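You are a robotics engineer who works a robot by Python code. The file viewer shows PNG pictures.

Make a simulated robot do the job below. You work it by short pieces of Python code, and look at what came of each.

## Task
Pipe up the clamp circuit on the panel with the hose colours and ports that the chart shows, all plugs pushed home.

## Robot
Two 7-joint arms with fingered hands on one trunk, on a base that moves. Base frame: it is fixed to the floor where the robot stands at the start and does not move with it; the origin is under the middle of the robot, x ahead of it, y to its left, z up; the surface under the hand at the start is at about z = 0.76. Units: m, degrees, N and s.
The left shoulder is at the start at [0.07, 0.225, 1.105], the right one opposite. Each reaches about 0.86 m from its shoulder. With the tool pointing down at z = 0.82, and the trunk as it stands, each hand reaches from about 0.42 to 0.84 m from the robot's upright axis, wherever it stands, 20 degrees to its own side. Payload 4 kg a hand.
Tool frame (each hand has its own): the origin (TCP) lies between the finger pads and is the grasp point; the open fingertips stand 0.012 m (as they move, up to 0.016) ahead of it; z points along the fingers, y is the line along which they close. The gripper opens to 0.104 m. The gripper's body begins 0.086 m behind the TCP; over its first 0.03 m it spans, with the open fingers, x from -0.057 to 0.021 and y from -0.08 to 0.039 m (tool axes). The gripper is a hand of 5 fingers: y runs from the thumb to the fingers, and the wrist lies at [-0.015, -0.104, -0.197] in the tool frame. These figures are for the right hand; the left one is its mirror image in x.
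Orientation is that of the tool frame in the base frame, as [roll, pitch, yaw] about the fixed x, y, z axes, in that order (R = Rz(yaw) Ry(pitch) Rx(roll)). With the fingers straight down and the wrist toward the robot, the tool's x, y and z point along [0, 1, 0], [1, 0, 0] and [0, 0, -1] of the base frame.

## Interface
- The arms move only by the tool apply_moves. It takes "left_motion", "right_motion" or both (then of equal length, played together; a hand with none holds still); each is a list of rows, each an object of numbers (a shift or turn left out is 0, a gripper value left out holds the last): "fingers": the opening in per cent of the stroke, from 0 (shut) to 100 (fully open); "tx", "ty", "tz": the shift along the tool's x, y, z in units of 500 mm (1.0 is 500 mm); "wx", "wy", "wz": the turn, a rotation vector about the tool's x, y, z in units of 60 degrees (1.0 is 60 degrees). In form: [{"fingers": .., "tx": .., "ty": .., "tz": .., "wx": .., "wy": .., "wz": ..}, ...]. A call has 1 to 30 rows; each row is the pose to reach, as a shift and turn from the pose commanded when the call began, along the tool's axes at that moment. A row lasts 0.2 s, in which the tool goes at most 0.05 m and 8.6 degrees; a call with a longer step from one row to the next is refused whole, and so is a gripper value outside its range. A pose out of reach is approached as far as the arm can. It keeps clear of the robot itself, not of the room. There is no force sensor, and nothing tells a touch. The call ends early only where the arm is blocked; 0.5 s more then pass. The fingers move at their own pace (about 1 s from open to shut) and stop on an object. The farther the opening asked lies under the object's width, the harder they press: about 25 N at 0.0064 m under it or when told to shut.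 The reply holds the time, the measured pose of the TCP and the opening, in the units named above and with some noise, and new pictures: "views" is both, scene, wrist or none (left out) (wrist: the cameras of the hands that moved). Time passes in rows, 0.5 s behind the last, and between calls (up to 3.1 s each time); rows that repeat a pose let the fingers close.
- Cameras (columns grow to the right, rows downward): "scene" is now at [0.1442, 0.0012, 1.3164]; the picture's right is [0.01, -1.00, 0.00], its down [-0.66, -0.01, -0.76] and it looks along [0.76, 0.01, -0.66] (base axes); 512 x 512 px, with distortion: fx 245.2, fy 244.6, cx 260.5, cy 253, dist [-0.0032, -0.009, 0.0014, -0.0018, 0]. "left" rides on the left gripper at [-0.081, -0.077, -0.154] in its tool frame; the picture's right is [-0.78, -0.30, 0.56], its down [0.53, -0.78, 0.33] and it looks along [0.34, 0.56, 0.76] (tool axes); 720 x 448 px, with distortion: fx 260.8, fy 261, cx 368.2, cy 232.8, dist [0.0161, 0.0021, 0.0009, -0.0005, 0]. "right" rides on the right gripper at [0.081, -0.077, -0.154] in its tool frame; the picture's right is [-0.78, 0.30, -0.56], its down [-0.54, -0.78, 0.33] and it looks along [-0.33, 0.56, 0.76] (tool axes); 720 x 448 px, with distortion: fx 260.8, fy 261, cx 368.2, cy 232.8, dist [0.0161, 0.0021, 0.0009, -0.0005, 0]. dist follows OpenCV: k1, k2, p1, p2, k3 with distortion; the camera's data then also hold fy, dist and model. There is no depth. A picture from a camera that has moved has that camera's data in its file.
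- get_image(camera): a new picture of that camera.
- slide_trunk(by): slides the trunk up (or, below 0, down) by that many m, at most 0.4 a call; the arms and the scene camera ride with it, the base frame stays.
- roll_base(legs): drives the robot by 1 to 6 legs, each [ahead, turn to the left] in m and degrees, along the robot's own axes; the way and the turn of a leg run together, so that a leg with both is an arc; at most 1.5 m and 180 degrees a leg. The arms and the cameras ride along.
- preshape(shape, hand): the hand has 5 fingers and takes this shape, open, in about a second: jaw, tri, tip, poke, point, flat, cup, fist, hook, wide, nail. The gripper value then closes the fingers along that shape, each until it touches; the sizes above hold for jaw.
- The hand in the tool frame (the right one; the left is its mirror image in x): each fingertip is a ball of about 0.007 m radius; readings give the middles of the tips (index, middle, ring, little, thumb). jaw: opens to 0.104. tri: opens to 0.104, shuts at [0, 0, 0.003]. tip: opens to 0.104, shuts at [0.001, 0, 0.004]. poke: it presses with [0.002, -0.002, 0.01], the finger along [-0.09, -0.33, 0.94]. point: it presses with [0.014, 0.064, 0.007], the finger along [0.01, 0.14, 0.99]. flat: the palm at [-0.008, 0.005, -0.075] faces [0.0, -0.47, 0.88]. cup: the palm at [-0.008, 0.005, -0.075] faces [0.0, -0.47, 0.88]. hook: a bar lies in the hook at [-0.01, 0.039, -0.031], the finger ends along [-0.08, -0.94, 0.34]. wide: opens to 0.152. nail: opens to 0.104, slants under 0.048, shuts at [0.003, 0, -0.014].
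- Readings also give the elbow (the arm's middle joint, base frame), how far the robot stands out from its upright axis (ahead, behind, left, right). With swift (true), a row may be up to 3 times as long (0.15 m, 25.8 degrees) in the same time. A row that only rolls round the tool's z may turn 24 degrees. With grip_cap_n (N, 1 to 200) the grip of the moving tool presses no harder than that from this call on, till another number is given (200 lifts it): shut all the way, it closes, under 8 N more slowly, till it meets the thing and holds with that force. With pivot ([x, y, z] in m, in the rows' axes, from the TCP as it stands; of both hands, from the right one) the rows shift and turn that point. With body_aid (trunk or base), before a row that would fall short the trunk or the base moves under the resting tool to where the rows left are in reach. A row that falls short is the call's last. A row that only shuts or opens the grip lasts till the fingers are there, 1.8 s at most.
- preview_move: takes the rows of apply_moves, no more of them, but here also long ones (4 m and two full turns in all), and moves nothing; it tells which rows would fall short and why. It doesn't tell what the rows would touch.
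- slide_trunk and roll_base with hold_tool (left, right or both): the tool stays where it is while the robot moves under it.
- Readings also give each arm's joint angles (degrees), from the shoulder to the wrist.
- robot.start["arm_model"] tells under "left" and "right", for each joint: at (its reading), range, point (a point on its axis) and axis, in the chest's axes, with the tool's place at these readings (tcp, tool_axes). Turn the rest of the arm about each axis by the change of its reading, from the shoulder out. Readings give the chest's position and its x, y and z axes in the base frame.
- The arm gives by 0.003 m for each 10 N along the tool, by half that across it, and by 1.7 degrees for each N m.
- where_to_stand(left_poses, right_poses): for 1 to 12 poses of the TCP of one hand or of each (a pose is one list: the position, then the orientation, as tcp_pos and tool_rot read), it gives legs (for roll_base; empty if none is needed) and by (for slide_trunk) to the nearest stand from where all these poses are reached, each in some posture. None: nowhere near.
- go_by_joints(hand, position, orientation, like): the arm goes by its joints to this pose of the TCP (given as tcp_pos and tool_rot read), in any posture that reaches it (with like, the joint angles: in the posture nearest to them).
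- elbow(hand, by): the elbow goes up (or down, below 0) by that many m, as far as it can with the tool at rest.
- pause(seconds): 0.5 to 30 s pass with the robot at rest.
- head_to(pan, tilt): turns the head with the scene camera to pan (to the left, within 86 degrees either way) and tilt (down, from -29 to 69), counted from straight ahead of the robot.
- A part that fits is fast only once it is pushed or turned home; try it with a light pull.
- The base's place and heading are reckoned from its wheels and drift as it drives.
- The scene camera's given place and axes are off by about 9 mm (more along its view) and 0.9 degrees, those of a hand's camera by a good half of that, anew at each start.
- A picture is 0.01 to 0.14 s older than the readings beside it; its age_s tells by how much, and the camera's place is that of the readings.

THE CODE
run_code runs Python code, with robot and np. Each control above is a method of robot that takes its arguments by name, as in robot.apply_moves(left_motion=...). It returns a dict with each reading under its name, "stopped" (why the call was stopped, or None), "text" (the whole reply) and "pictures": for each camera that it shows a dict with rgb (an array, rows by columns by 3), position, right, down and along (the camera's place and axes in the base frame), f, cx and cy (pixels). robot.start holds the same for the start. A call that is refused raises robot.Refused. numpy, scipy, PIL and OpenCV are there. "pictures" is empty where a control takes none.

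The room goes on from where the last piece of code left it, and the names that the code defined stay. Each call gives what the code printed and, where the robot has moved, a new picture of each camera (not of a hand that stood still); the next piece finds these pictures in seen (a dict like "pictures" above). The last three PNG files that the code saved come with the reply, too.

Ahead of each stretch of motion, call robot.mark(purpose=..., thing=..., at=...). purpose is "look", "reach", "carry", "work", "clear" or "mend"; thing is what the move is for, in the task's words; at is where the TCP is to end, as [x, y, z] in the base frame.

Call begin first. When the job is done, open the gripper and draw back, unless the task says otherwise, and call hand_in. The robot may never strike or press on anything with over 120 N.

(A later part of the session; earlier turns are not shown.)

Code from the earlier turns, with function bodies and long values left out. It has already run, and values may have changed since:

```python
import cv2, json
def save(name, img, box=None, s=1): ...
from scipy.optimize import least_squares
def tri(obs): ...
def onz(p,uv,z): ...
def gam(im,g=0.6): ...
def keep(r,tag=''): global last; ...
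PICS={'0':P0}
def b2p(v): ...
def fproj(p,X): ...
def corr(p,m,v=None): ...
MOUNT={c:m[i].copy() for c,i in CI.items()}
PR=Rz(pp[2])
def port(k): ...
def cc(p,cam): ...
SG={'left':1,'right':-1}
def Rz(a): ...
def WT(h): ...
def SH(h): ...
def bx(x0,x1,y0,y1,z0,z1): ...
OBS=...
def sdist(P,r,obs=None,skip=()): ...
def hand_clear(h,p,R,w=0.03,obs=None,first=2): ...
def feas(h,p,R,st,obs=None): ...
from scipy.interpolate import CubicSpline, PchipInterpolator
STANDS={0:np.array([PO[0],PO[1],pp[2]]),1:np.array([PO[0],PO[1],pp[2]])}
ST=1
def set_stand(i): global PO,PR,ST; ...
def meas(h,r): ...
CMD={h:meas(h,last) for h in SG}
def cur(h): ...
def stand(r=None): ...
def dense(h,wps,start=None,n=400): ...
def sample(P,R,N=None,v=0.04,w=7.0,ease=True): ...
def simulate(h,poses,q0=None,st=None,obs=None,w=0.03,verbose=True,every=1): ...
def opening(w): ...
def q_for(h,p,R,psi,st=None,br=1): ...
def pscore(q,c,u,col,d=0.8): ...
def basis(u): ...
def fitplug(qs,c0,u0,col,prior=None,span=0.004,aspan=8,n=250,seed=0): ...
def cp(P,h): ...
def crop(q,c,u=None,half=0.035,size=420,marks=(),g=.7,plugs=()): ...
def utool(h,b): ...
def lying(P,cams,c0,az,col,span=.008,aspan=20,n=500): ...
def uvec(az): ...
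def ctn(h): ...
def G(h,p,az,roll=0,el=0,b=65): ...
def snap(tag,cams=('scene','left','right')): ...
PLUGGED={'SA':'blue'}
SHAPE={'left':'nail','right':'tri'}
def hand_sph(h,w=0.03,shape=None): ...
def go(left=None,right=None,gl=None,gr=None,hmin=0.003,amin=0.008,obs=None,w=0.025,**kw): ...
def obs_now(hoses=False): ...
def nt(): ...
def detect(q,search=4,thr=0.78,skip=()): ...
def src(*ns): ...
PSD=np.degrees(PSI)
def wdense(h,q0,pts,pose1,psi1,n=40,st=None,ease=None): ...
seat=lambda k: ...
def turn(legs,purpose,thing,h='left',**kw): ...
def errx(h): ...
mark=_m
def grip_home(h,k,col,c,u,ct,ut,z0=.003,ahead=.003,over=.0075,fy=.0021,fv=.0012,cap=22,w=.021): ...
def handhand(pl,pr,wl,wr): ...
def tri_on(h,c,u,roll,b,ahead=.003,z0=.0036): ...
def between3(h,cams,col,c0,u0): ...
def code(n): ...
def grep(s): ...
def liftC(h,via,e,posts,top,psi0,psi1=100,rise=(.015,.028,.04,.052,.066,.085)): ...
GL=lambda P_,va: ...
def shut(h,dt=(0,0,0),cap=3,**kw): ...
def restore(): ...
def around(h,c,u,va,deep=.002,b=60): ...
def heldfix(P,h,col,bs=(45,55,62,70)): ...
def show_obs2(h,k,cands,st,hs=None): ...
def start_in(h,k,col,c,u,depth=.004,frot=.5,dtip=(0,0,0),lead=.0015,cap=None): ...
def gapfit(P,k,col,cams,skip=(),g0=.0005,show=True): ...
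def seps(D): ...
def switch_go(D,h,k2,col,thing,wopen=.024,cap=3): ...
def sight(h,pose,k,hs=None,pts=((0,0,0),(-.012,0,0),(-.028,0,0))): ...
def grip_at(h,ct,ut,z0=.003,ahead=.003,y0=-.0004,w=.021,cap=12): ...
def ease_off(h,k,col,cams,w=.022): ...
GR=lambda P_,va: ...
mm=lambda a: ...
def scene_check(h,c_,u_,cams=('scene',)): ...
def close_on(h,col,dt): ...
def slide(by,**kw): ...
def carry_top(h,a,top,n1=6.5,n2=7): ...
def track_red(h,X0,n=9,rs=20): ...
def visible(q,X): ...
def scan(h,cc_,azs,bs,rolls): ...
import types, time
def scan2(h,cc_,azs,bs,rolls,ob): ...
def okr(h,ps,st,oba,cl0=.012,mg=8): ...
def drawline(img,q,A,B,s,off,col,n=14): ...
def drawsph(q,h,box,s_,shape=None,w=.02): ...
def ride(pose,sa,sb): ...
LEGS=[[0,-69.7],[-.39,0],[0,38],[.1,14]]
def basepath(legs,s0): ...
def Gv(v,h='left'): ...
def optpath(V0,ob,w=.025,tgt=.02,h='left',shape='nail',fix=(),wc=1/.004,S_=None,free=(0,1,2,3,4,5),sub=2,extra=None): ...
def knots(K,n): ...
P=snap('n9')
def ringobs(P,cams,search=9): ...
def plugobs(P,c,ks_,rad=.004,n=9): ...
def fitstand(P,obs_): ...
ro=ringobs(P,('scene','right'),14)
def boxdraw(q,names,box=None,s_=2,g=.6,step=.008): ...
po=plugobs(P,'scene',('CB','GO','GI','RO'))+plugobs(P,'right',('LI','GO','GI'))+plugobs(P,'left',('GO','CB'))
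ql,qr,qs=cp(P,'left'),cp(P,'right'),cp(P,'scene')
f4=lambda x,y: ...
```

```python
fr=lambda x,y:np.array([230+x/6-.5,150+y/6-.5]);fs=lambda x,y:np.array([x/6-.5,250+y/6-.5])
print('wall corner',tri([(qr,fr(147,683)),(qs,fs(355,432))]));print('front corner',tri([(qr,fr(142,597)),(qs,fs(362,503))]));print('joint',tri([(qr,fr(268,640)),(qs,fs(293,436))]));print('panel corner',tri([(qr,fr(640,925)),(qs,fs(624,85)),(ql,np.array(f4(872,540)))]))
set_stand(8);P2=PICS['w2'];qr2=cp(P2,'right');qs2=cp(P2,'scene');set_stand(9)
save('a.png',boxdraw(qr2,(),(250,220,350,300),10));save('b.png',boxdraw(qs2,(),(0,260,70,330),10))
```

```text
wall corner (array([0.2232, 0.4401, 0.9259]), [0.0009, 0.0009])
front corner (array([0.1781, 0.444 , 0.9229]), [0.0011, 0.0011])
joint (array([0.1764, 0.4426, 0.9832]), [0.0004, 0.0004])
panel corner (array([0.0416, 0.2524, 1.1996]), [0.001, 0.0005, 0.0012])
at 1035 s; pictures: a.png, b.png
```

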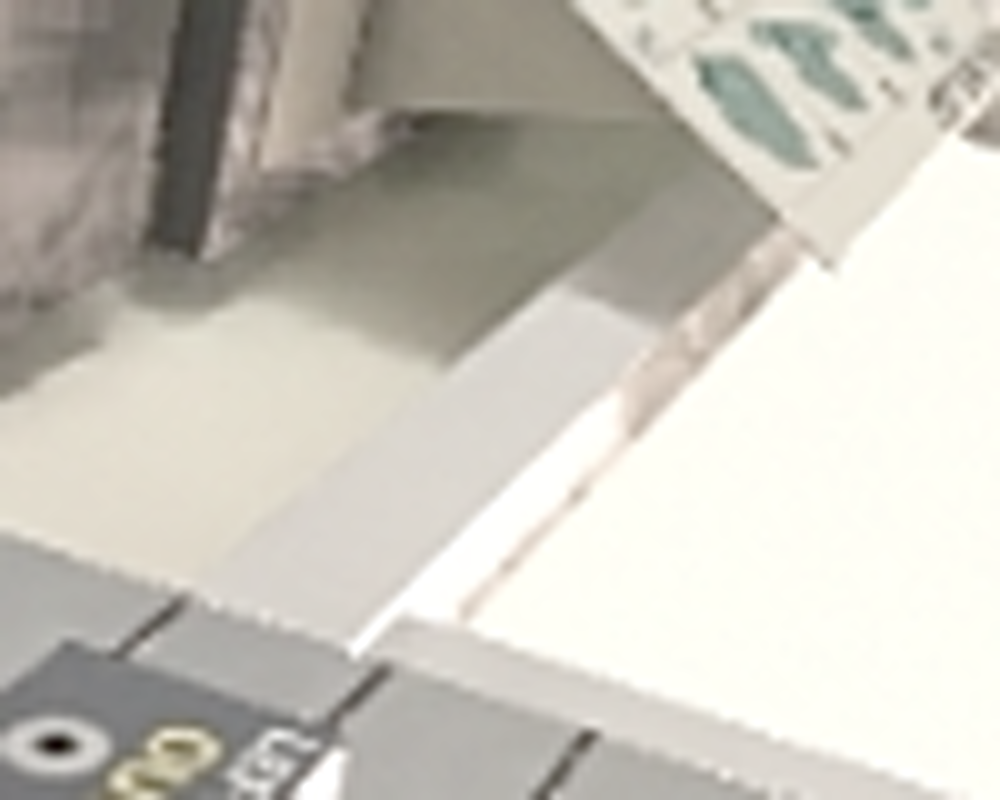

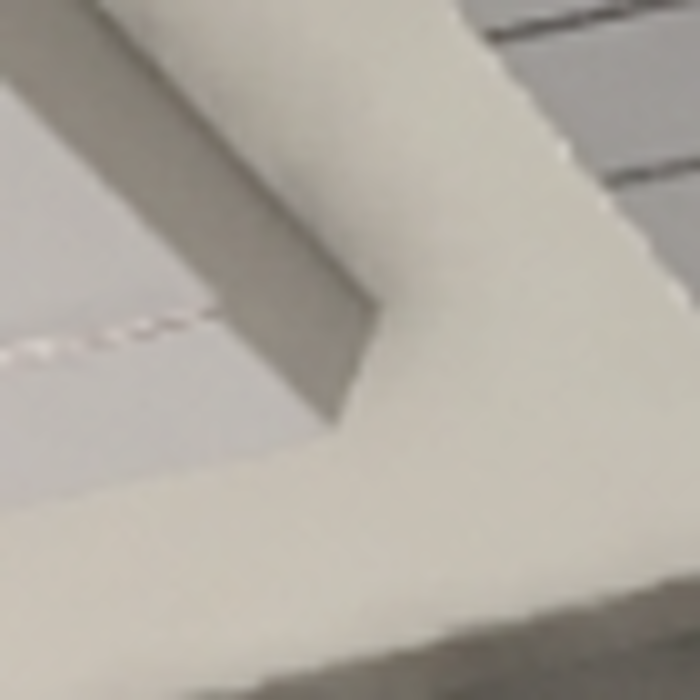

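```python
OBS['wall']=bx(.220,.4,-3,3,0,3);OBS['sill']=bx(.173,.3,.437,3,.915,3);OBS['panel']=bx(.042,.058,-.443,.254,.76,1.205);OBS['post1']=bx(.056,.098,.191,.234,.76,1.2);OBS['foot1']=bx(.021,.162,.172,.254,.76,.767)
hand_sph0=hand_sph
def hand_sph(h,w=0.03,shape=None):
    S_=hand_sph0(h,w,shape);S_[-8:-4,3]=[.034,.032,.032,.038];return S_
SHAPE['left']='nail';print(hand_sph('left',.023)[15:].round(3));oba=obs_now();OB2={k:OBS[k] for k in('wall','sill','panel','post1')}
o=scan2('left',[.1316,.142],range(114,141,2),range(96,141,2),(0,3,6,9),OB2)
for az_ in range(114,141,2):
    s=''
    for ro in(0,3,6,9):
        bst=max([x for x in o if x[1]==az_ and x[3]==ro],key=lambda x:x[4]);s+=' | r%d b%d %4.1f %s%d tab %.0f'%(ro,bst[2],bst[4]*1e3,bst[5][:3],bst[6],bst[7]*1e3)
    print(az_,s)
SHAPE['left']='tri'
```

```text
[[ 0.012  0.012 -0.09   0.028]
 [ 0.04   0.015 -0.085  0.019]
 [ 0.015 -0.022 -0.105  0.034]
 [ 0.015 -0.044 -0.117  0.032]
 [ 0.015 -0.074 -0.157  0.032]
 [ 0.015 -0.104 -0.197  0.038]
 [-0.082 -0.084 -0.169  0.015]
 [-0.09  -0.087 -0.163  0.015]
 [-0.051 -0.084 -0.166  0.012]
 [-0.02  -0.082 -0.166  0.014]]
114  | r0 b128 -4.9 wal20 tab 1 | r3 b124 -1.6 wal20 tab 0 | r6 b120  2.4 wal20 tab -1 | r9 b116  5.2 pan9 tab -3
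116  | r0 b126 -2.7 wal20 tab 2 | r3 b124  0.8 pos17 tab 0 | r6 b118  3.7 wal20 tab -1 | r9 b114  5.3 pan9 tab -3
118  | r0 b124 -0.7 wal20 tab 2 | r3 b120  1.7 wal20 tab 0 | r6 b116  4.7 wal20 tab -1 | r9 b112  5.7 pan9 tab -2
120  | r0 b124  1.3 pos17 tab 2 | r3 b118  2.8 wal20 tab 1 | r6 b116  5.3 pos17 tab -1 | r9 b110  6.3 pan9 tab -2
122  | r0 b120  2.1 wal20 tab 2 | r3 b118  4.0 pos17 tab 1 | r6 b114  6.6 pan9 tab -1 | r9 b108  7.1 pan9 tab -2
124  | r0 b118  3.1 wal20 tab 2 | r3 b116  5.8 pos17 tab 1 | r6 b112  7.4 pan9 tab -1 | r9 b108  7.1 pan9 tab -2
126  | r0 b118  4.3 pos17 tab 2 | r3 b114  7.6 wal20 tab 1 | r6 b110  8.3 pan9 tab -0 | r9 b106  8.3 pan9 tab -2
128  | r0 b116  5.9 pos17 tab 3 | r3 b112  7.5 wal20 tab 1 | r6 b110  8.4 pan9 tab -0 | r9 b106  8.5 pan9 tab -2
130  | r0 b114  7.7 pos17 tab 3 | r3 b112  9.1 pos17 tab 1 | r6 b108  9.7 pan9 tab -0 | r9 b104 10.0 pan9 tab -2
132  | r0 b112  7.7 wal20 tab 3 | r3 b110 10.5 wal20 tab 1 | r6 b108  9.8 pan9 tab -0 | r9 b104 10.3 pan9 tab -2
134  | r0 b112  8.7 pos17 tab 3 | r3 b110 10.8 pos17 tab 1 | r6 b106 11.5 pan9 tab -0 | r9 b102 11.1 wal20 tab -2
136  | r0 b110 10.9 wal20 tab 3 | r3 b108 12.5 pan9 tab 2 | r6 b106 11.8 pan9 tab -0 | r9 b100  9.0 wal20 tab -2
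138  | r0 b110 10.1 pos17 tab 3 | r3 b108 12.6 pos17 tab 2 | r6 b106 11.9 pos23 tab -0 | r9 b100  7.7 pos23 tab -2
140  | r0 b108 12.4 pos17 tab 3 | r3 b106 14.7 pan9 tab 2 | r6 b108 10.6 pos23 tab -0 | r9 b110  5.8 pos24 tab -2
at 1035 s; pictures: none, as the robot has not moved
```

```python
TH='last red hose behind the panel'
t1=G('left',[.1315,.141,1.215],138,2,0,108);mark('reach',TH,G('left',[.1316,.142,.7654],124,4,0,115)[0])
keep(robot.preshape(shape='nail',hand='left'));SHAPE['left']='nail';CMD['left']=meas('left',last)
rows=sample(*dense('left',[(np.r_[t1[0][:2]*.85+cur('left')[0][:2]*.15,1.255],t1[1]),t1]),v=.018,w=5);print(len(rows))
ws=np.interp(np.arange(len(rows)),[0,4],[.075,.03]);print([int(1e3*hand_clear('left',*x,w_,oba,first=0)[0]) for x,w_ in zip(rows,ws)])
ok=go(left=rows,gl=[opening(w) for w in ws],w=.03)
P=snap('k1');ql=cp(P,'left')
save('a.png',boxdraw(ql,('panel','post1','foot1'),(360,130,720,430),4))
c,az,im=lying(P,('left',),[.1316,.142],90,'red');save('b.png',im)
```

```text
9
[60, 51, 38, 26, 19, 16, 14, 14, 14]
left at [0.137  0.1367 1.2018] err [0.7 0.6 0.3] [-0.2 -0.   0.1] q [ 89.  48. -80.  64. -62.  76.  93.] psi 82 arm 35 wall w 0.0298 z 1.357 t 1038.0
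plug [0.1306 0.141  0.766 ] az 91.3 [69.0]
at 1038 s; pictures: scene, left, a.png, b.png
```

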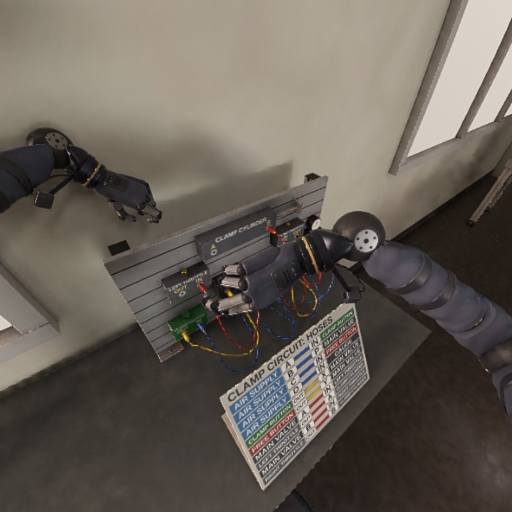

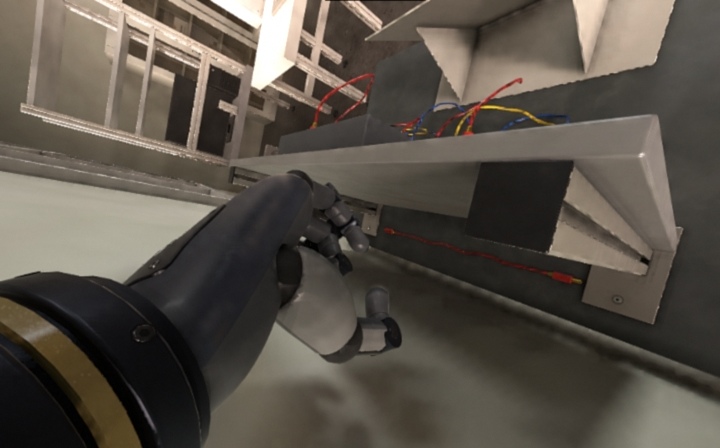

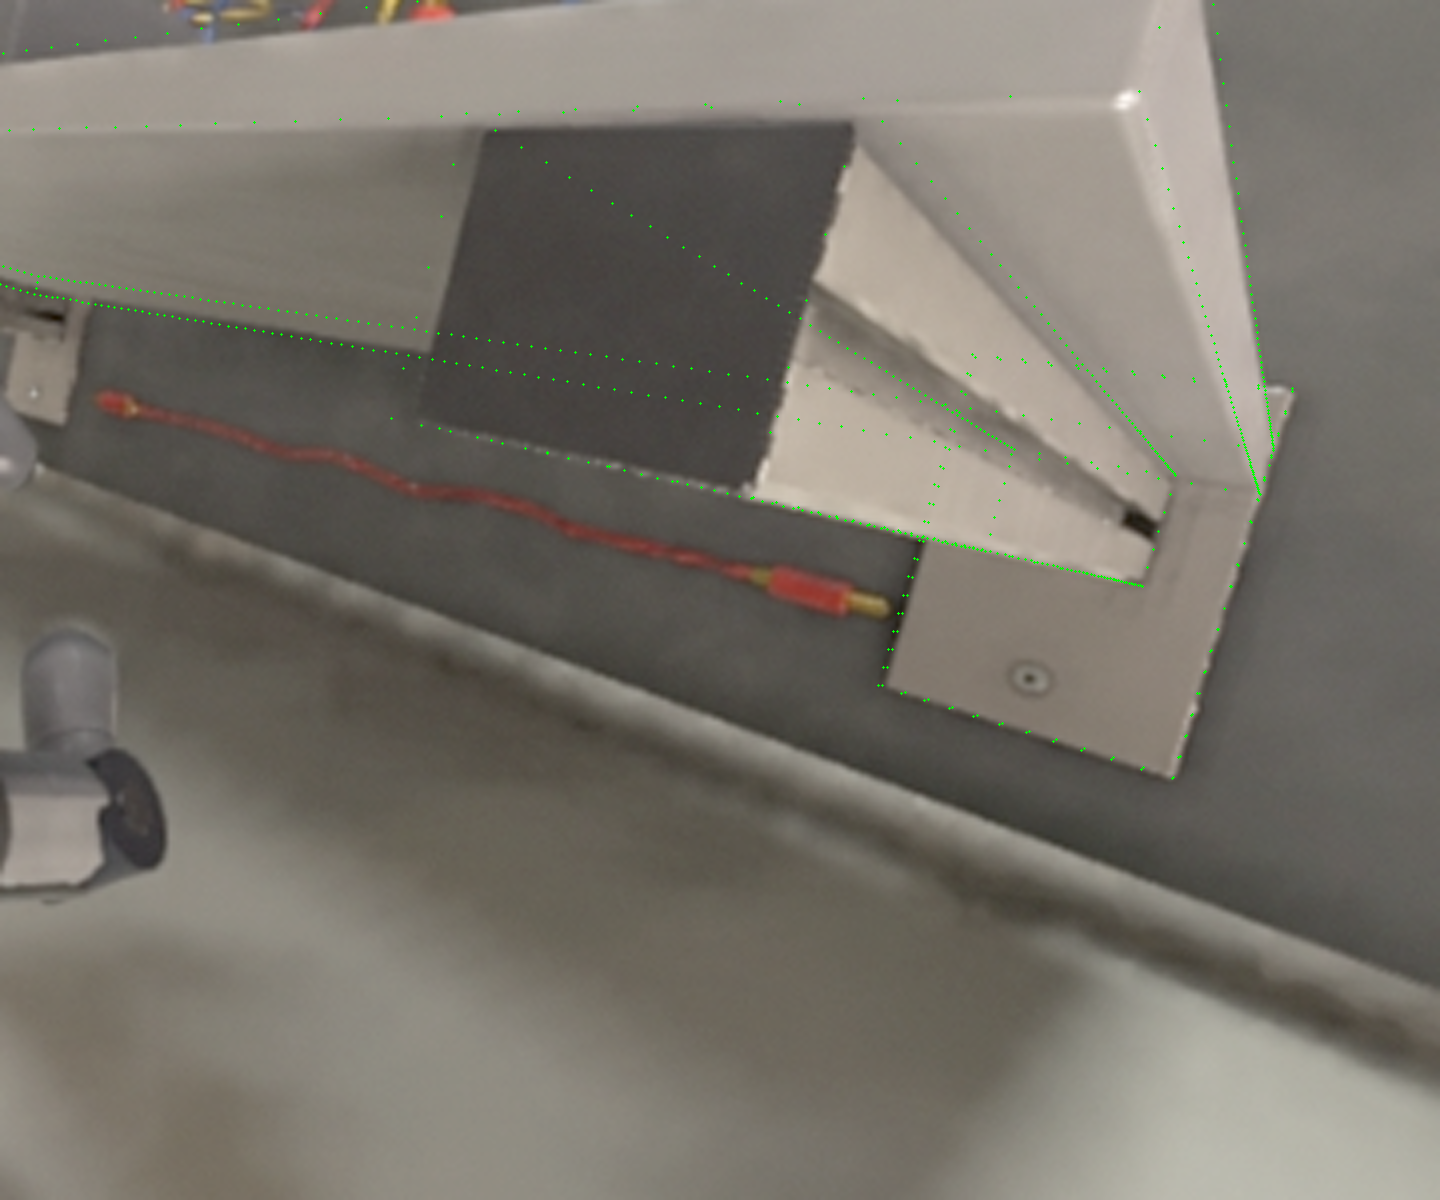

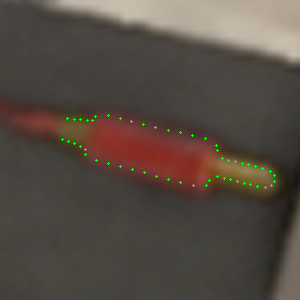

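```python
pl=cur('left');st=np.array(stand())
for dz in(0,-.1,-.195):
    s2=st+[0,0,0,dz];f=feas('left',pl[0]+[0,0,dz],pl[1],tuple(s2),oba);i=np.argmin(np.abs(PSD-82));f2=feas('right',*cur('right'),tuple(s2),oba);j=np.argmin(np.abs(PSD-57))
    print(dz,'arm',int(f[2][i]*1e3),hand_clear('left',pl[0]+[0,0,dz],pl[1],.03,oba,first=0),'right arm',int(f2[2][j]*1e3),f2[0][j,1].round())
mark('reach',TH,G('left',[.1306,.141,.7654],124,4,0,115)[0])
slide(-.195,hold_tool='right')
P=snap('k2');ql=cp(P,'left')
save('a.png',boxdraw(ql,('panel','post1','foot1'),(240,0,720,448),2))
c,az,im=lying(P,('left',),[.1306,.141],91,'red');save('b.png',im)
```

```text
0 arm 35 (np.float64(0.014362344533824782), 'wall', np.int64(20)) right arm 238 [ 55.  33. -50. 118. -76.  58.  77.]
-0.1 arm 35 (np.float64(0.013334135559937446), 'panel', np.int64(9)) right arm 221 [ 69.  30. -47. 116. -70.  62.  87.]
-0.195 arm 21 (np.float64(0.013265772049462159), 'post1', np.int64(17)) right arm 192 [ 83.  27. -45. 109. -63.  66.  93.]
None 1041.5
left at [0.1375 0.1369 1.0065] err [0. 0. 0.] [-0. -0.  0.] q [ 90.  48. -82.  64. -61.  75.  93.] psi 83 arm 22 post1 w 0.0308 z 1.159 t 1041.5
right at [-0.1894  0.094   1.2411] err [0. 0. 0.] [-0.  0. -0.] q [ 82.  26. -43. 108. -64.  67.  94.] psi 54 arm 187 chart w 0.0660 z 1.159 t 1041.5
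plug [0.1312 0.1396 0.766 ] az 90.2 [67.0]
at 1042 s; pictures: scene, left, a.png, b.png
```

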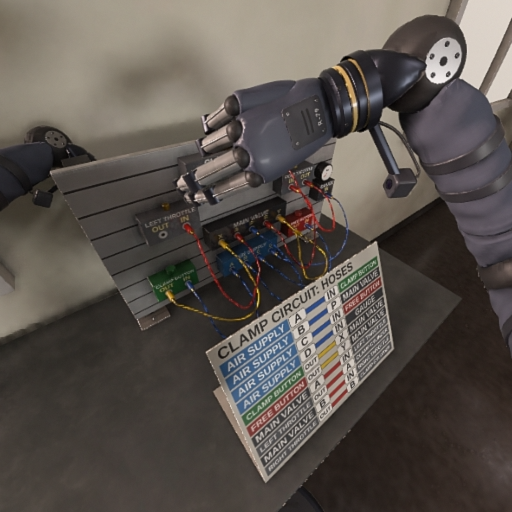

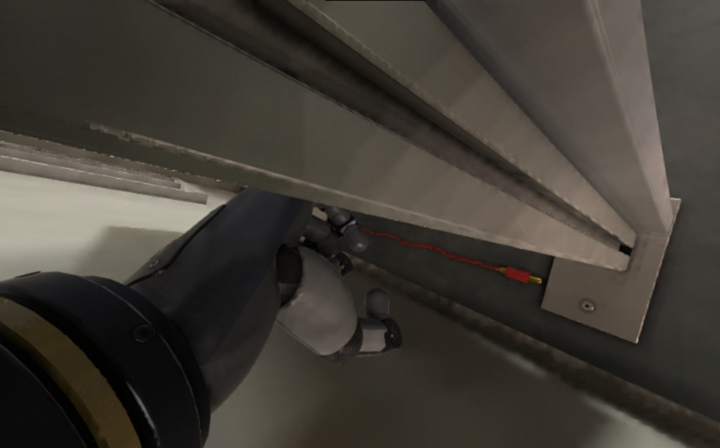

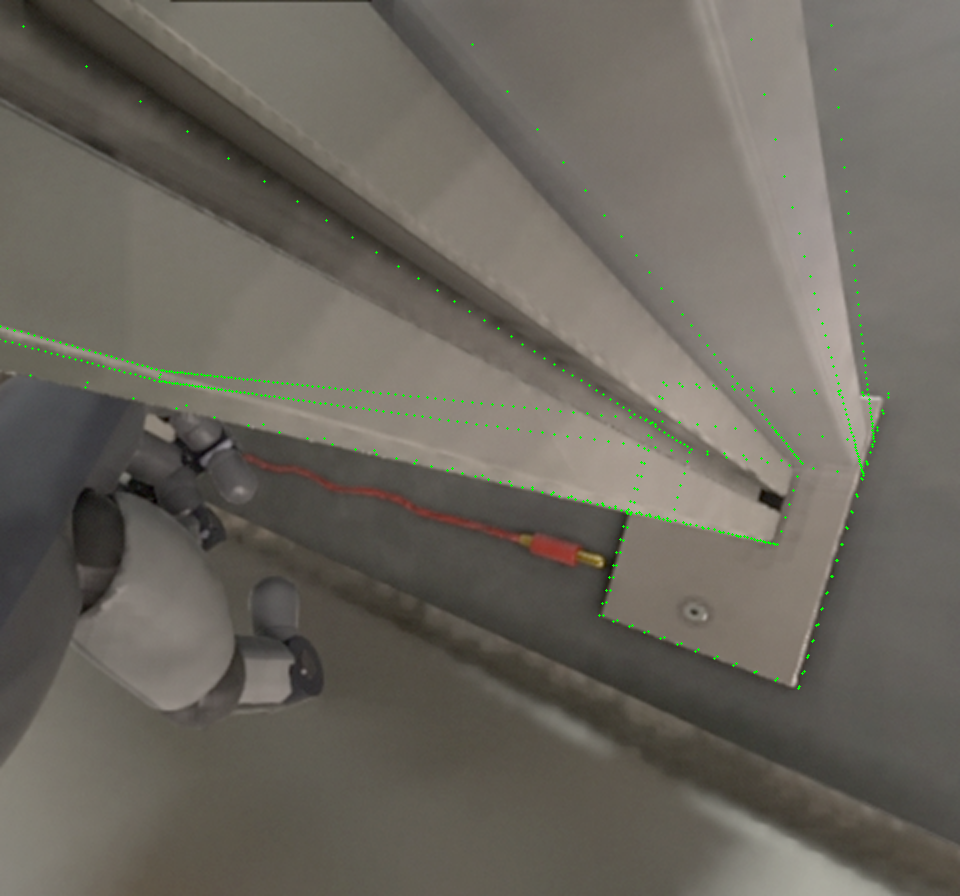

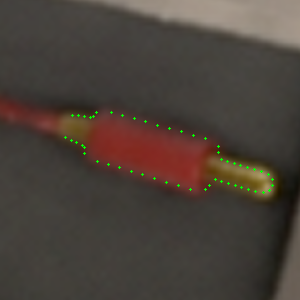

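```python
oba=obs_now();st=stand()
def tipsof(ps,h='left'): return ps[0]+ps[1]@ctn(h)
def exitplan(C0,azt=-130,top=(-.10,.205,1.40),via=((.134,.215,1.285),(.105,.305,1.325),(.0,.315,1.365)),e0=.0,pw=1.,psi1=50,bp=114,z1=1.215,ez=None):
    g0=G('left',[C0[0],C0[1],.7654+.024],125,3,0,bp);g1=G('left',[.1315,.141,.87],136,2,0,109);g2=G('left',[.1315,.143,1.1],138,2,0,108);g3=G('left',[.1315,.150,z1],138,2,0,108)
    r1=sample(*dense('left',[g1,g2,g3],start=g0),v=.046,w=6)
    tp=G('left',top,azt,0,90,bp);q0=q_for('left',*g3,85)
    ease=ez or(lambda x:np.clip((x-e0)/(1-e0),0,1)**pw)
    o,Q=wdense('left',q0,[np.array(v) for v in via],tp,psi1,ease=ease)
    r2=sample(*dense('left',o,start=g3),v=.035,w=8.3)
    return r1,r2,Q
def showexit(r1,r2,bp=114,every=2):
    o=simulate('left',r1+r2,verbose=False,w=.013,obs=oba);u=utool('left',bp)
    for i,(ps,x) in enumerate(zip(r1+r2,o)):
        if i%every==0 or i==len(o)-1:
            uw=ps[1]@u;hc=hand_clear('left',*ps,.013,oba);print(i,tipsof(ps).round(3),'pin az %.0f el %.0f'%(np.degrees(np.arctan2(uw[1],uw[0])),np.degrees(np.arcsin(uw[2]))),x[0].round().astype(int),'mg %d arm %d hand %d %s%d'%(x[1],x[2]*1e3,hc[0]*1e3,hc[1],hc[2]))
    print(len(r1),len(r2),'min hand',min(x[3] for x in o).round(4))
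r1,r2,Q=exitplan([.131,.14]);showexit(r1,r2)
```

```text
0 [0.131 0.14  0.802] pin az 127 el 1 [ 70  41 -86  51 -54  63  59] mg 52 arm 23 hand 7 wall20
2 [0.131 0.141 0.866] pin az 136 el 5 [ 77  46 -88  60 -57  62  77] mg 53 arm 22 hand 12 panel9
4 [0.131 0.142 0.952] pin az 137 el 5 [ 88  49 -92  64 -55  67  85] mg 48 arm 22 hand 12 post117
6 [0.131 0.142 1.039] pin az 138 el 6 [100  48 -96  63 -52  73  90] mg 42 arm 24 hand 12 post117
8 [0.132 0.144 1.126] pin az 138 el 6 [110  44 -99  57 -48  81  93] mg 34 arm 36 hand 13 panel9
10 [0.132 0.149 1.2  ] pin az 138 el 6 [ 117   39 -101   47  -45   89   93] mg 25 arm 37 hand 14 wall20
12 [0.131 0.153 1.22 ] pin az 136 el 4 [ 119   39 -102   46  -44   91   90] mg 24 arm 40 hand 17 wall20
14 [0.13  0.169 1.241] pin az 127 el -5 [ 122   43 -100   52  -47   90   80] mg 24 arm 55 hand 34 wall20
16 [0.128 0.191 1.265] pin az 115 el -15 [122  48 -92  59 -53  91  69] mg 24 arm 73 hand 52 post12
18 [0.126 0.216 1.285] pin az 102 el -22 [121  54 -85  65 -58  92  58] mg 23 arm 72 hand 52 sill22
20 [0.124 0.247 1.3  ] pin az 87 el -25 [119  60 -76  72 -63  93  45] mg 21 arm 67 hand 29 sill22
22 [0.115 0.288 1.312] pin az 73 el -23 [115  67 -67  80 -67  95  32] mg 19 arm 86 hand 27 sill22
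24 [0.103 0.316 1.324] pin az 60 el -16 [122  73 -73  86 -66  92  17] mg 22 arm 111 hand 30 sill22
26 [0.084 0.323 1.336] pin az 49 el -8 [130  77 -81  91 -65  90   3] mg 25 arm 134 hand 39 sill22
28 [0.056 0.327 1.348] pin az 40 el 4 [145  80 -94  96 -64  87 -10] mg 24 arm 128 hand 63 sill22
30 [0.025 0.329 1.359] pin az 33 el 17 [148  82 -93 102 -65  87 -21] mg 21 arm 119 hand 98 sill22
32 [-0.002  0.33   1.368] pin az 27 el 31 [147  83 -88 106 -67  87 -33] mg 22 arm 112 hand 135 sill22
34 [-0.024  0.322  1.377] pin az 21 el 44 [158  83 -98 108 -66  84 -47] mg 12 arm 113 hand 153 sill9
36 [-0.045  0.304  1.385] pin az 12 el 57 [149  82 -88 109 -65  81 -60] mg 21 arm 117 hand 170 panel11
38 [-0.065  0.278  1.391] pin az 2 el 69 [148  80 -89 109 -62  75 -75] mg 22 arm 128 hand 171 panel13
40 [-0.083  0.245  1.397] pin az -10 el 80 [151  77 -96 108 -56  66 -93] mg 19 arm 146 hand 172 panel13
42 [-0.097  0.212  1.4  ] pin az -20 el 88 [ 149   73 -100  106  -48   58 -109] mg 20 arm 167 hand 179 panel13
43 [-0.1    0.205  1.4  ] pin az -14 el 90 [ 144   72  -95  106  -48   58 -112] mg 25 arm 170 hand 181 panel13
12 32 min hand 0.0075
at 1042 s; pictures: none, as the robot has not moved
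```

```python
aH=np.array([0,.6017,.7987]);cH=np.array([-1.,0,0]);BH=np.c_[aH,cH,np.cross(aH,cH)]
def Rhand(be,ep,ph):
    be,ep,ph=np.radians([be,ep,ph]);a=np.array([np.cos(ep)*np.cos(be),np.cos(ep)*np.sin(be),np.sin(ep)]);up=np.array([-np.sin(ep)*np.cos(be),-np.sin(ep)*np.sin(be),np.cos(ep)]);sd=np.cross(a,up);c=np.cos(ph)*up+np.sin(ph)*sd
    return np.c_[a,c,np.cross(a,c)]@BH.T
def unR(R):
    a=R@aH;c=R@cH;be=np.arctan2(a[1],a[0]);ep=np.arcsin(a[2]);up=np.array([-np.sin(ep)*np.cos(be),-np.sin(ep)*np.sin(be),np.cos(ep)]);return np.degrees([be,ep,np.arctan2(c@np.cross(a,up),c@up)])
def Pv(v): R=Rhand(*v[3:]);return(v[:3]-R@ctn('left'),R)
print([unR(x[1]).round() for x in r2[::4]],unR(r2[-1][1]).round())
BP=114;uP=utool('left',BP);SHl=np.array([st[0],st[1],st[3]])+Rz(np.radians(st[2]))@SH('left');OBH={k:OBS[k] for k in('panel','post1','lt','gb','cyl')};OBW={k:OBS[k] for k in('wall','sill','panel','post1')}
def hangpt(ps):
    uw=ps[1]@uP;return tipsof(ps)-.062*np.r_[uw[:2],0]*(1+.3*max(-uw[2],0))
def optexit(V0,tg=.035,th=.032):
    V0=np.array(V0);n=len(V0);sc=np.array([.035]*3+[10,10,10]);S_=hand_sph('left',.013)
    def full(x): V=V0.copy();V[1:-1]+=x.reshape(-1,6)*sc;return V
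    def parts(V):
        U=np.array([V[i]+(V[i+1]-V[i])*f for i in range(n-1) for f in(0,.5)]+[V[-1]]);Ps=[Pv(u) for u in U];d=sdist(np.array([S_[:,:3]@R.T+p for p,R in Ps]),S_[:,3],OBW)[0]
        H=np.array([hangpt(x) for x in Ps]);H[:,2]=1.03;dh=sdist(H,0.,OBH)[0];W=np.array([p+R@WT('left') for p,R in Ps])-SHl;L=np.linalg.norm(W,axis=1);bend=np.degrees(np.arccos(np.einsum('ij,ij->i',W/L[:,None],np.array([R@aH for p,R in Ps]))))
        return U,d,dh,L,bend,np.array([(R@uP)[2] for p,R in Ps])
    def f(x):
        V=full(x);Z=V/sc;U,d,dh,L,bend,ez=parts(V);ramp=np.clip(np.arange(len(U))/4,.35,1)
        return np.r_[np.diff(Z,2,axis=0).ravel()*2,np.diff(Z,axis=0).ravel()*.6,(np.maximum(tg*ramp[:,None]-d,0)/.005).ravel(),np.maximum(th-dh,0)/.003,np.maximum(L-.6,0)/.005,np.maximum(.42-L,0)/.01,np.maximum(bend-88,0)/4,np.maximum(-ez-.15,0)*6,(np.maximum(1.30-U[:,2],0)*np.clip((U[:,1]-.17)/.06,0,1))/.01]
    s=least_squares(f,np.zeros((n-2)*6),max_nfev=22,diff_step=1e-3);V=full(s.x);U,d,dh,L,bend,ez=parts(V)
    print('hand',(d.min(1)*1e3).round().astype(int).tolist(),'\nhose',(dh*1e3).round().astype(int).tolist(),'\nbend',bend.round().astype(int).tolist(),'\nel',np.degrees(np.arcsin(ez)).round().astype(int).tolist());return V
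def toV(rows):
    V=np.array([np.r_[tipsof(x),unR(x[1])] for x in rows]);V[:,3]=np.degrees(np.unwrap(np.radians(V[:,3])));V[:,5]=np.degrees(np.unwrap(np.radians(V[:,5])));return V
r1,r2,Q=exitplan([.131,.14],azt=-120,top=(-.10,.205,1.40),via=((.134,.215,1.30),(.125,.305,1.335),(.0,.325,1.365)))
V0=toV([r1[-1]]+r2);V0=V0[np.linspace(0,len(V0)-1,13).round().astype(int)]
t0=time.time();VE=optexit(V0);print(time.time()-t0);print(np.c_[VE[:,:3].round(3),VE[:,3:].round()])
r2=sample(*dense('left',[Pv(v) for v in PchipInterpolator(np.arange(13),VE)(np.linspace(0,12,37))[1:]],start=r1[-1]),v=.035,w=8.3);showexit(r1,r2)
```

```text
[array([-108.,  -51.,  123.]), array([-99., -49., 159.]), array([ -89.,  -46., -161.]), array([ -77.,  -43., -121.]), array([-71., -39., -86.]), array([-66., -34., -50.]), array([-68., -29., -19.]), array([-81., -23.,   5.])] [-90. -19.  15.]
hand [14, 38, 49, 45, 42, 40, 38, 40, 42, 49, 57, 67, 65, 68, 72, 74, 77, 89, 103, 125, 144, 159, 165, 172, 184] 
hose [114, 119, 126, 126, 126, 119, 112, 98, 84, 67, 51, 32, 32, 38, 34, 32, 34, 32, 35, 42, 54, 72, 80, 92, 110] 
bend [107, 100, 93, 90, 88, 88, 89, 89, 89, 89, 88, 88, 88, 88, 88, 88, 88, 88, 88, 88, 89, 90, 91, 93, 94] 
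el [6, -2, -9, -14, -17, -19, -20, -20, -18, -15, -10, -5, 1, 9, 17, 25, 33, 41, 49, 56, 64, 71, 78, 84, 90]
12.49817967414856
[[   0.132    0.15     1.215 -109.     -51.     120.   ]
 [   0.147    0.153    1.234  -81.     -49.     145.   ]
 [   0.158    0.17     1.262  -62.     -50.     170.   ]
 [   0.163    0.202    1.289  -50.     -51.     197.   ]
 [   0.161    0.244    1.311  -44.     -49.     223.   ]
 [   0.152    0.287    1.331  -43.     -44.     248.   ]
 [   0.135    0.32     1.35   -45.     -38.     271.   ]
 [   0.109    0.332    1.368  -48.     -32.     293.   ]
 [   0.079    0.324    1.385  -53.     -26.     313.   ]
 [   0.047    0.299    1.399  -59.     -21.     331.   ]
 [   0.011    0.264    1.409  -65.     -18.     348.   ]
 [  -0.036    0.23     1.411  -73.     -18.     362.   ]
 [  -0.1      0.205    1.4    -80.     -19.     375.   ]]
0 [0.131 0.14  0.802] pin az 127 el 1 [ 70  41 -86  51 -54  63  59] mg 52 arm 23 hand 7 wall20
2 [0.131 0.141 0.866] pin az 136 el 5 [ 77  46 -88  60 -57  62  77] mg 53 arm 22 hand 12 panel9
4 [0.131 0.142 0.952] pin az 137 el 5 [ 88  49 -92  64 -55  67  85] mg 48 arm 22 hand 12 post117
6 [0.131 0.142 1.039] pin az 138 el 6 [100  48 -96  63 -52  73  90] mg 42 arm 24 hand 12 post117
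8 [0.132 0.144 1.126] pin az 138 el 6 [110  44 -99  57 -48  81  93] mg 34 arm 36 hand 13 panel9
10 [0.132 0.149 1.2  ] pin az 138 el 6 [ 117   39 -101   47  -45   89   93] mg 25 arm 37 hand 14 wall20
12 [0.134 0.15  1.217] pin az 140 el 4 [ 120   40 -102   48  -45   88   94] mg 27 arm 44 hand 21 wall20
14 [0.145 0.152 1.232] pin az 146 el -7 [ 124   45 -104   62  -54   75   99] mg 40 arm 78 hand 49 wall4
16 [0.156 0.167 1.257] pin az 144 el -16 [ 129   46 -105   68  -67   73   99] mg 41 arm 111 hand 42 wall4
18 [0.162 0.192 1.283] pin az 133 el -20 [ 133   47 -106   71  -74   76   89] mg 36 arm 131 hand 38 wall4
20 [0.163 0.223 1.301] pin az 118 el -19 [ 139   51 -110   76  -76   77   76] mg 31 arm 139 hand 39 wall4
22 [0.16  0.253 1.315] pin az 104 el -17 [ 139   57 -104   82  -81   81   61] mg 31 arm 135 hand 44 wall4
24 [0.154 0.281 1.328] pin az 90 el -12 [138  63 -99  87 -85  83  45] mg 31 arm 134 hand 54 wall4
26 [0.144 0.306 1.341] pin az 77 el -5 [136  69 -92  92 -87  84  29] mg 30 arm 142 hand 66 sill22
28 [0.132 0.323 1.353] pin az 66 el 3 [130  74 -81  96 -89  85  12] mg 30 arm 152 hand 65 sill22
30 [0.115 0.331 1.364] pin az 57 el 13 [144  78 -95  99 -84  80  -5] mg 26 arm 136 hand 71 sill22
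32 [0.096 0.33  1.376] pin az 49 el 24 [ 159   80 -110  101  -80   74  -21] mg 10 arm 128 hand 72 sill9
34 [0.074 0.322 1.387] pin az 42 el 36 [151  82 -99 102 -79  73 -36] mg 18 arm 118 hand 79 sill9
36 [0.05  0.301 1.398] pin az 37 el 48 [148  82 -96 104 -76  69 -51] mg 22 arm 119 hand 100 sill9
38 [0.021 0.273 1.407] pin az 32 el 60 [137  80 -84 104 -74  66 -65] mg 32 arm 126 hand 133 sill15
40 [-0.015  0.242  1.41 ] pin az 26 el 72 [128  76 -74 105 -72  66 -77] mg 42 arm 140 hand 159 panel13
42 [-0.067  0.216  1.407] pin az 21 el 84 [123  73 -66 108 -69  66 -88] mg 47 arm 155 hand 173 panel13
44 [-0.1    0.205  1.4  ] pin az 65 el 90 [120  71 -62 111 -68  66 -92] mg 48 arm 161 hand 183 panel13
12 33 min hand 0.0075
at 1042 s; pictures: none, as the robot has not moved
```

```python
C0=np.array([.131,.140]);hv=G('left',[*C0,.7654+.022],125,3,0,114);m1=G('left',[.1315,.141,.87],136,2,0,109)
mark('reach',TH,G('left',[*C0,.7654],125,3,0,114)[0])
rows=sample(*dense('left',[m1,hv]),v=.03,w=3.5);print(len(rows),[int(1e3*hand_clear('left',*x,.028,nt())[0]) for x in rows])
ok=go(left=rows,gl=opening(.028),w=.028,obs=nt())
P=snap('k3');ql=cp(P,'left')
save('a.png',boxdraw(ql,('panel','post1','foot1'),(240,0,720,448),2))
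c,az,im=lying(P,('left',),C0,91,'red');save('b.png',crop(ql,c,uvec(az),half=.04,size=700));print(last['left_fingertips'],errx('left'))
```

```text
11 [13, 13, 13, 12, 12, 12, 11, 9, 8, 7, 6]
left at [0.1363 0.1336 0.775 ] err [ 0.6  0.  -0.1] [ 0.2  0.2 -0.1] q [ 66.  40. -79.  47. -58.  65.  57.] psi 87 arm 22 post1 w 0.0276 z 1.159 t 1044.1
plug [0.1315 0.1378 0.766 ] az 90.1 [46.0]
[[-0.0014, 0.0211, -0.0142], [0.0086, -0.0037, -0.0472], [0.0251, -0.0066, -0.0548], [0.0365, -0.0081, -0.0616], [-0.0023, -0.0219, -0.0147]] [ 0.0006  0.     -0.0001]
at 1044 s; pictures: scene, left, a.png, b.png
```

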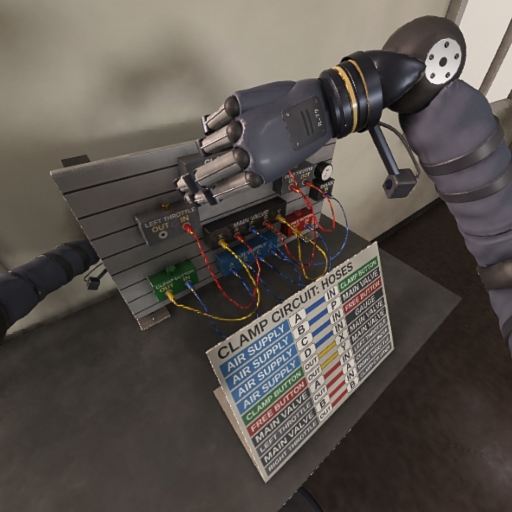

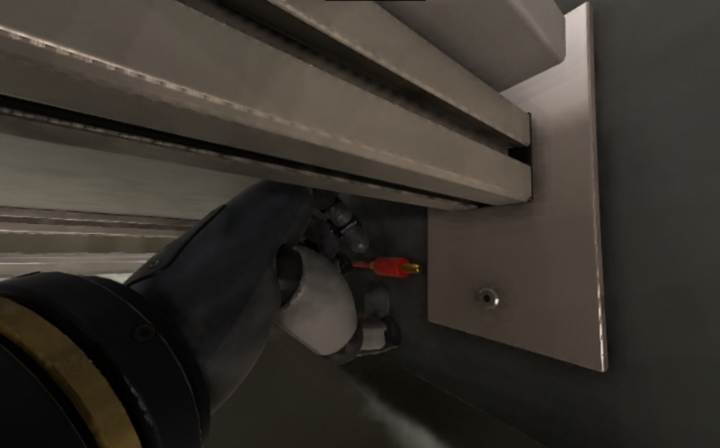

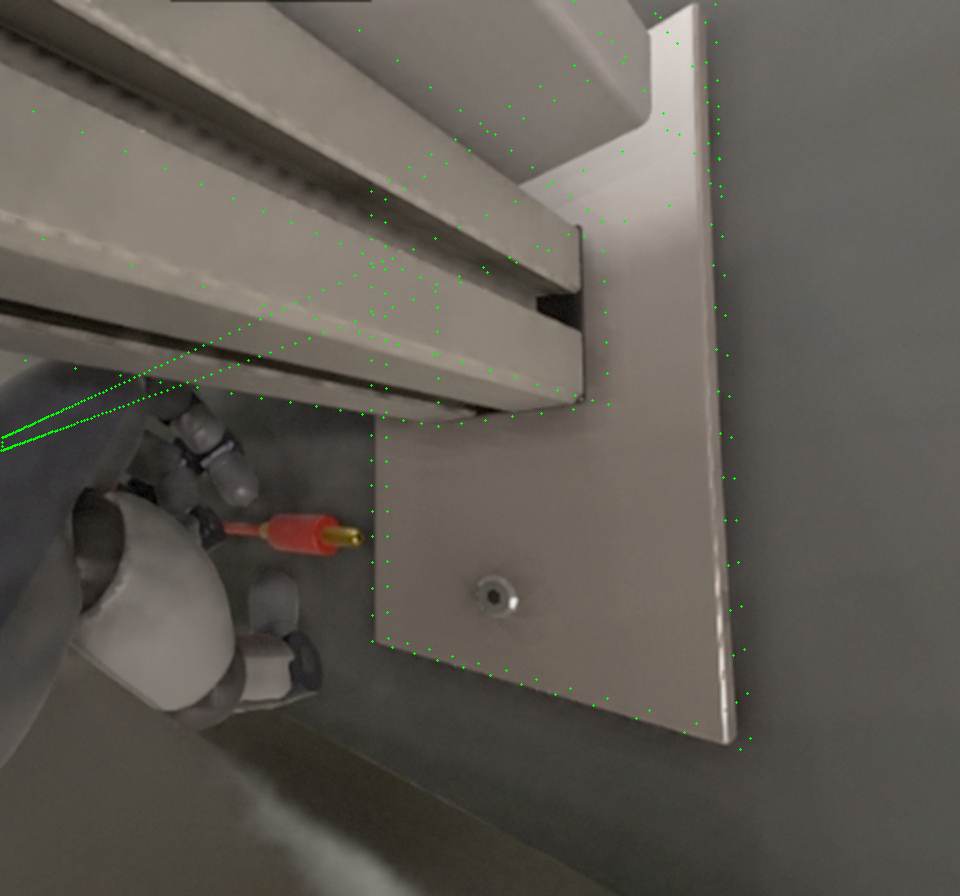

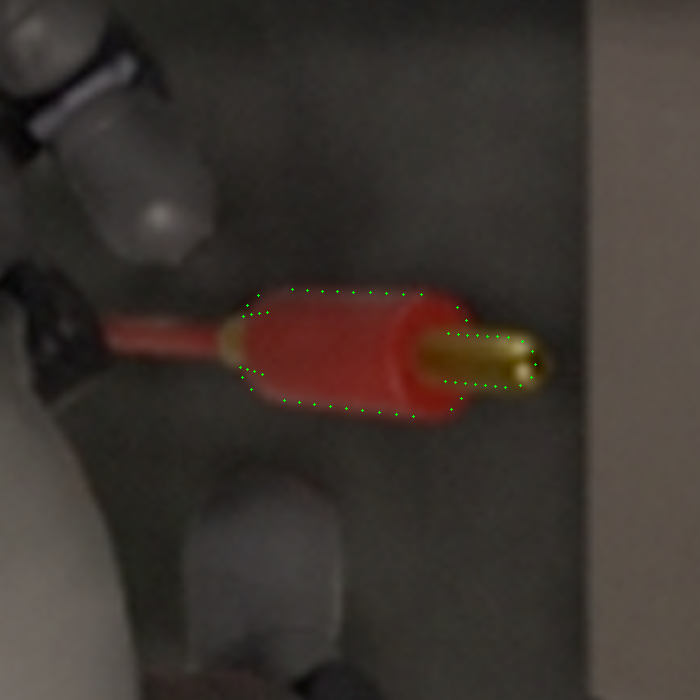

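```python
Q3=[cp(PICS[t],'left') for t in('k1','k2','k3')]
for qq in(Q3,Q3[1:]):
    c_,u_,s=fitplug(qq,[.1313,.1395,.767],uvec(90.3),'red',prior=lambda c,u:(u[2]/.01)**2,span=.003,aspan=4,n=300);print(c_.round(4),u_.round(3),s)
def bright(q,uv,r=5):
    im=q['rgb'].astype(float).sum(2);x,y=int(round(uv[0])),int(round(uv[1]));w=im[y-r:y+r+1,x-r:x+r+1];w=np.maximum(np.percentile(w,25)-w,0)**2;Y,X=np.mgrid[y-r:y+r+1,x-r:x+r+1];return np.array([(X*w).sum(),(Y*w).sum()])/w.sum()
sc_=[bright(Q3[0],(360+1029/4-.5,130+678/4-.5),2),bright(Q3[1],(240+694/2-.5,611/2-.5),2),bright(Q3[2],(240+493/2-.5,597/2-.5),3)];print(sc_,tri(list(zip(Q3,sc_))),tri(list(zip(Q3,sc_))[1:]))
cor=[np.array([360+1174/4-.5,130+777/4-.5]),np.array([240+795/2-.5,686/2-.5]),np.array([240+727/2-.5,743/2-.5])];print(tri(list(zip(Q3,cor))))
cor=[np.array([360+888/4-.5,130+687/4-.5]),np.array([240+604/2-.5,614/2-.5]),np.array([240+376/2-.5,641/2-.5])];print(tri(list(zip(Q3,cor))))
save('a.png',np.hstack([crop(q,c_,u_,half=.03,size=480) for q in Q3]))
ft=np.array(last['left_fingertips']);pm,Rm=meas('left',last);tw=b2p(pm)+ft[[0,4]]@(PR.T@Rm).T;print(tw,tw.mean(0))
save('b.png',crop(Q3[2],tw.mean(0),half=.04,size=700,marks=[t+.007*(np.cos(np.linspace(0,6.28,40))[:,None]*basis((t-Q3[2]['position'])/np.linalg.norm(t-Q3[2]['position']))[0]+np.sin(np.linspace(0,6.28,40))[:,None]*basis((t-Q3[2]['position'])/np.linalg.norm(t-Q3[2]['position']))[1]) for t in tw],g=.5))
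```

```text
[0.131  0.1413 0.7698] [-0.007  1.     0.   ] [np.float64(66.0), np.float64(66.0), np.float64(44.0)]
[0.1312 0.1404 0.7687] [-0.003  1.     0.   ] [np.float64(66.0), np.float64(45.0)]
[array([616.842, 299.151]), array([586.6031, 305.6543]), array([486.1429, 296.9932])] (array([0.1416, 0.2136, 0.7729]), [0.0006, 0.0007, 0.0001]) (array([0.1419, 0.2127, 0.771 ]), [0.0001, 0.0001])
(array([0.1604, 0.2536, 0.7714]), [0.0008, 0.0005, 0.0003])
(array([0.1605, 0.1749, 0.7691]), [0.0006, 0.001, 0.0004])
[[0.1151 0.1269 0.7862]
 [0.1497 0.1524 0.7885]] [0.1324 0.1397 0.7874]
at 1044 s; pictures: a.png, b.png
```

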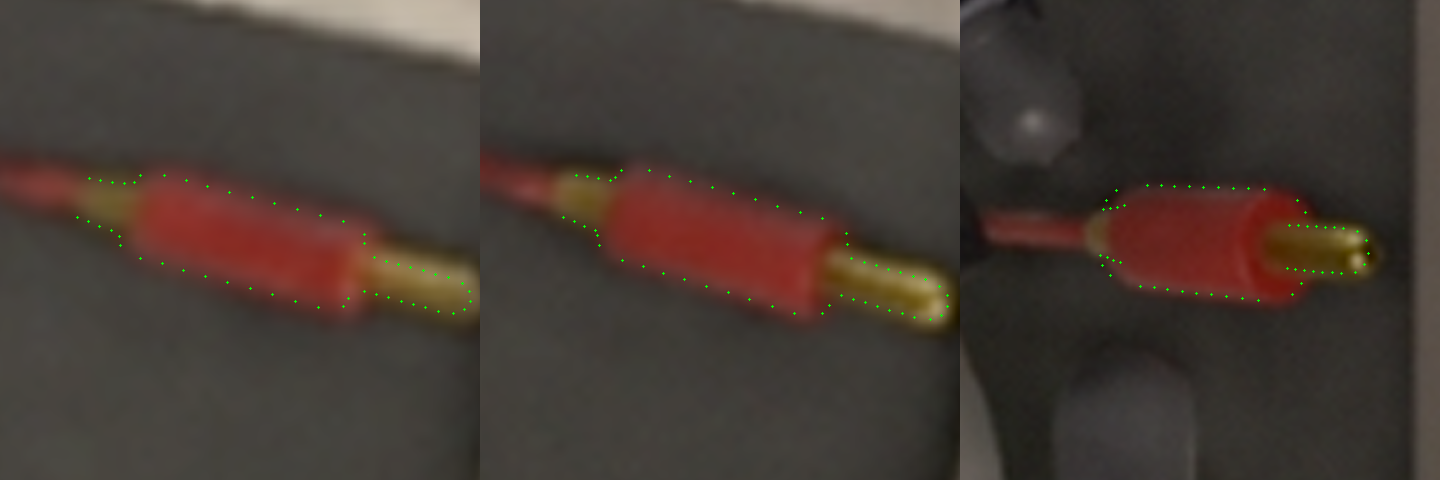

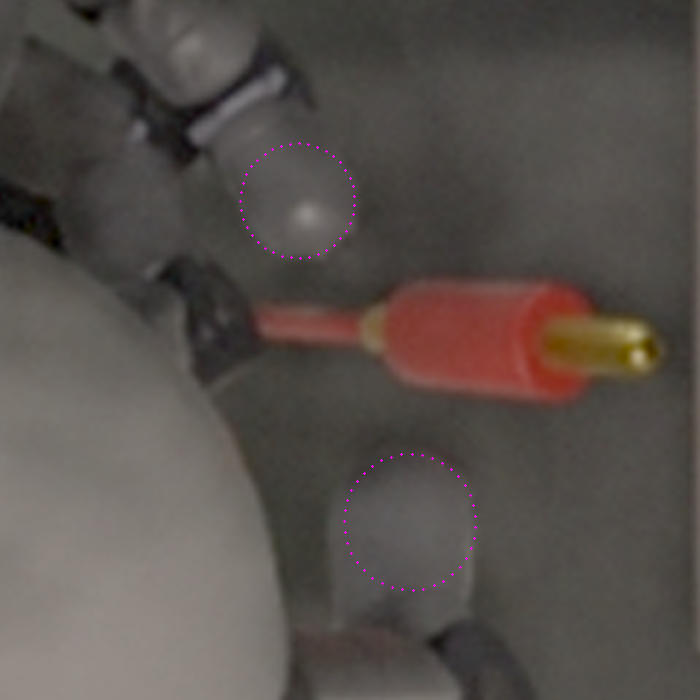

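```python
OBS['foot1']=bx(.021,.1612,.1735,.254,.76,.7705);oba=obs_now();ql=Q3[2];ims=[]
for az_,ro,b_,y_,w_ in((125,3,114,.1395,.028),(123,5,114,.139,.024),(122,6,113,.1385,.023),(120,7,114,.1385,.023)):
    g=G('left',[.1312,y_,.766],az_,ro,0,b_);S_=hand_sph('left',w_);d,who,nm=sdist(S_[:,:3]@g[1].T+g[0],S_[:,3],nt());i=np.argsort(d)[:4];print(az_,ro,b_,[(int(j),round(d[j]*1e3,1),nm[who[j]]) for j in i])
    p0,R0=cur('left');tf=lambda X:(np.atleast_2d(X)-g[0])@g[1]@R0.T+p0
    E_=np.vstack([np.c_[np.linspace(.12,.1605,30),[.1735]*30,[.77]*30],np.c_[[.1605]*15,np.linspace(.1735,.195,15),[.77]*15]])
    ims.append(crop(ql,p0+R0@np.array([0,-.02,-.018]),half=.04,size=380,marks=[tf(E_)],g=.45,plugs=[(tf([.1313,.139,.7663])[0],R0@g[1].T@uvec(90.3))]))
save('a.png',np.hstack(ims))
set_stand(9);qk=cp(PICS['k1'],'scene');save('b.png',boxdraw(qk,(),(95,165,175,235),10,g=.5))
```

```text
125 3 114 [(4, np.float64(-1.2), 'foot1'), (20, np.float64(6.2), 'wall'), (9, np.float64(8.1), 'panel'), (17, np.float64(9.2), 'post1')]
123 5 114 [(4, np.float64(1.7), 'foot1'), (9, np.float64(6.9), 'panel'), (20, np.float64(8.0), 'wall'), (17, np.float64(9.2), 'post1')]
122 6 113 [(4, np.float64(3.3), 'foot1'), (9, np.float64(6.7), 'panel'), (20, np.float64(7.4), 'wall'), (17, np.float64(10.8), 'post1')]
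120 7 114 [(4, np.float64(4.5), 'foot1'), (9, np.float64(5.7), 'panel'), (20, np.float64(8.5), 'wall'), (17, np.float64(9.4), 'post1')]
at 1044 s; pictures: a.png, b.png
```

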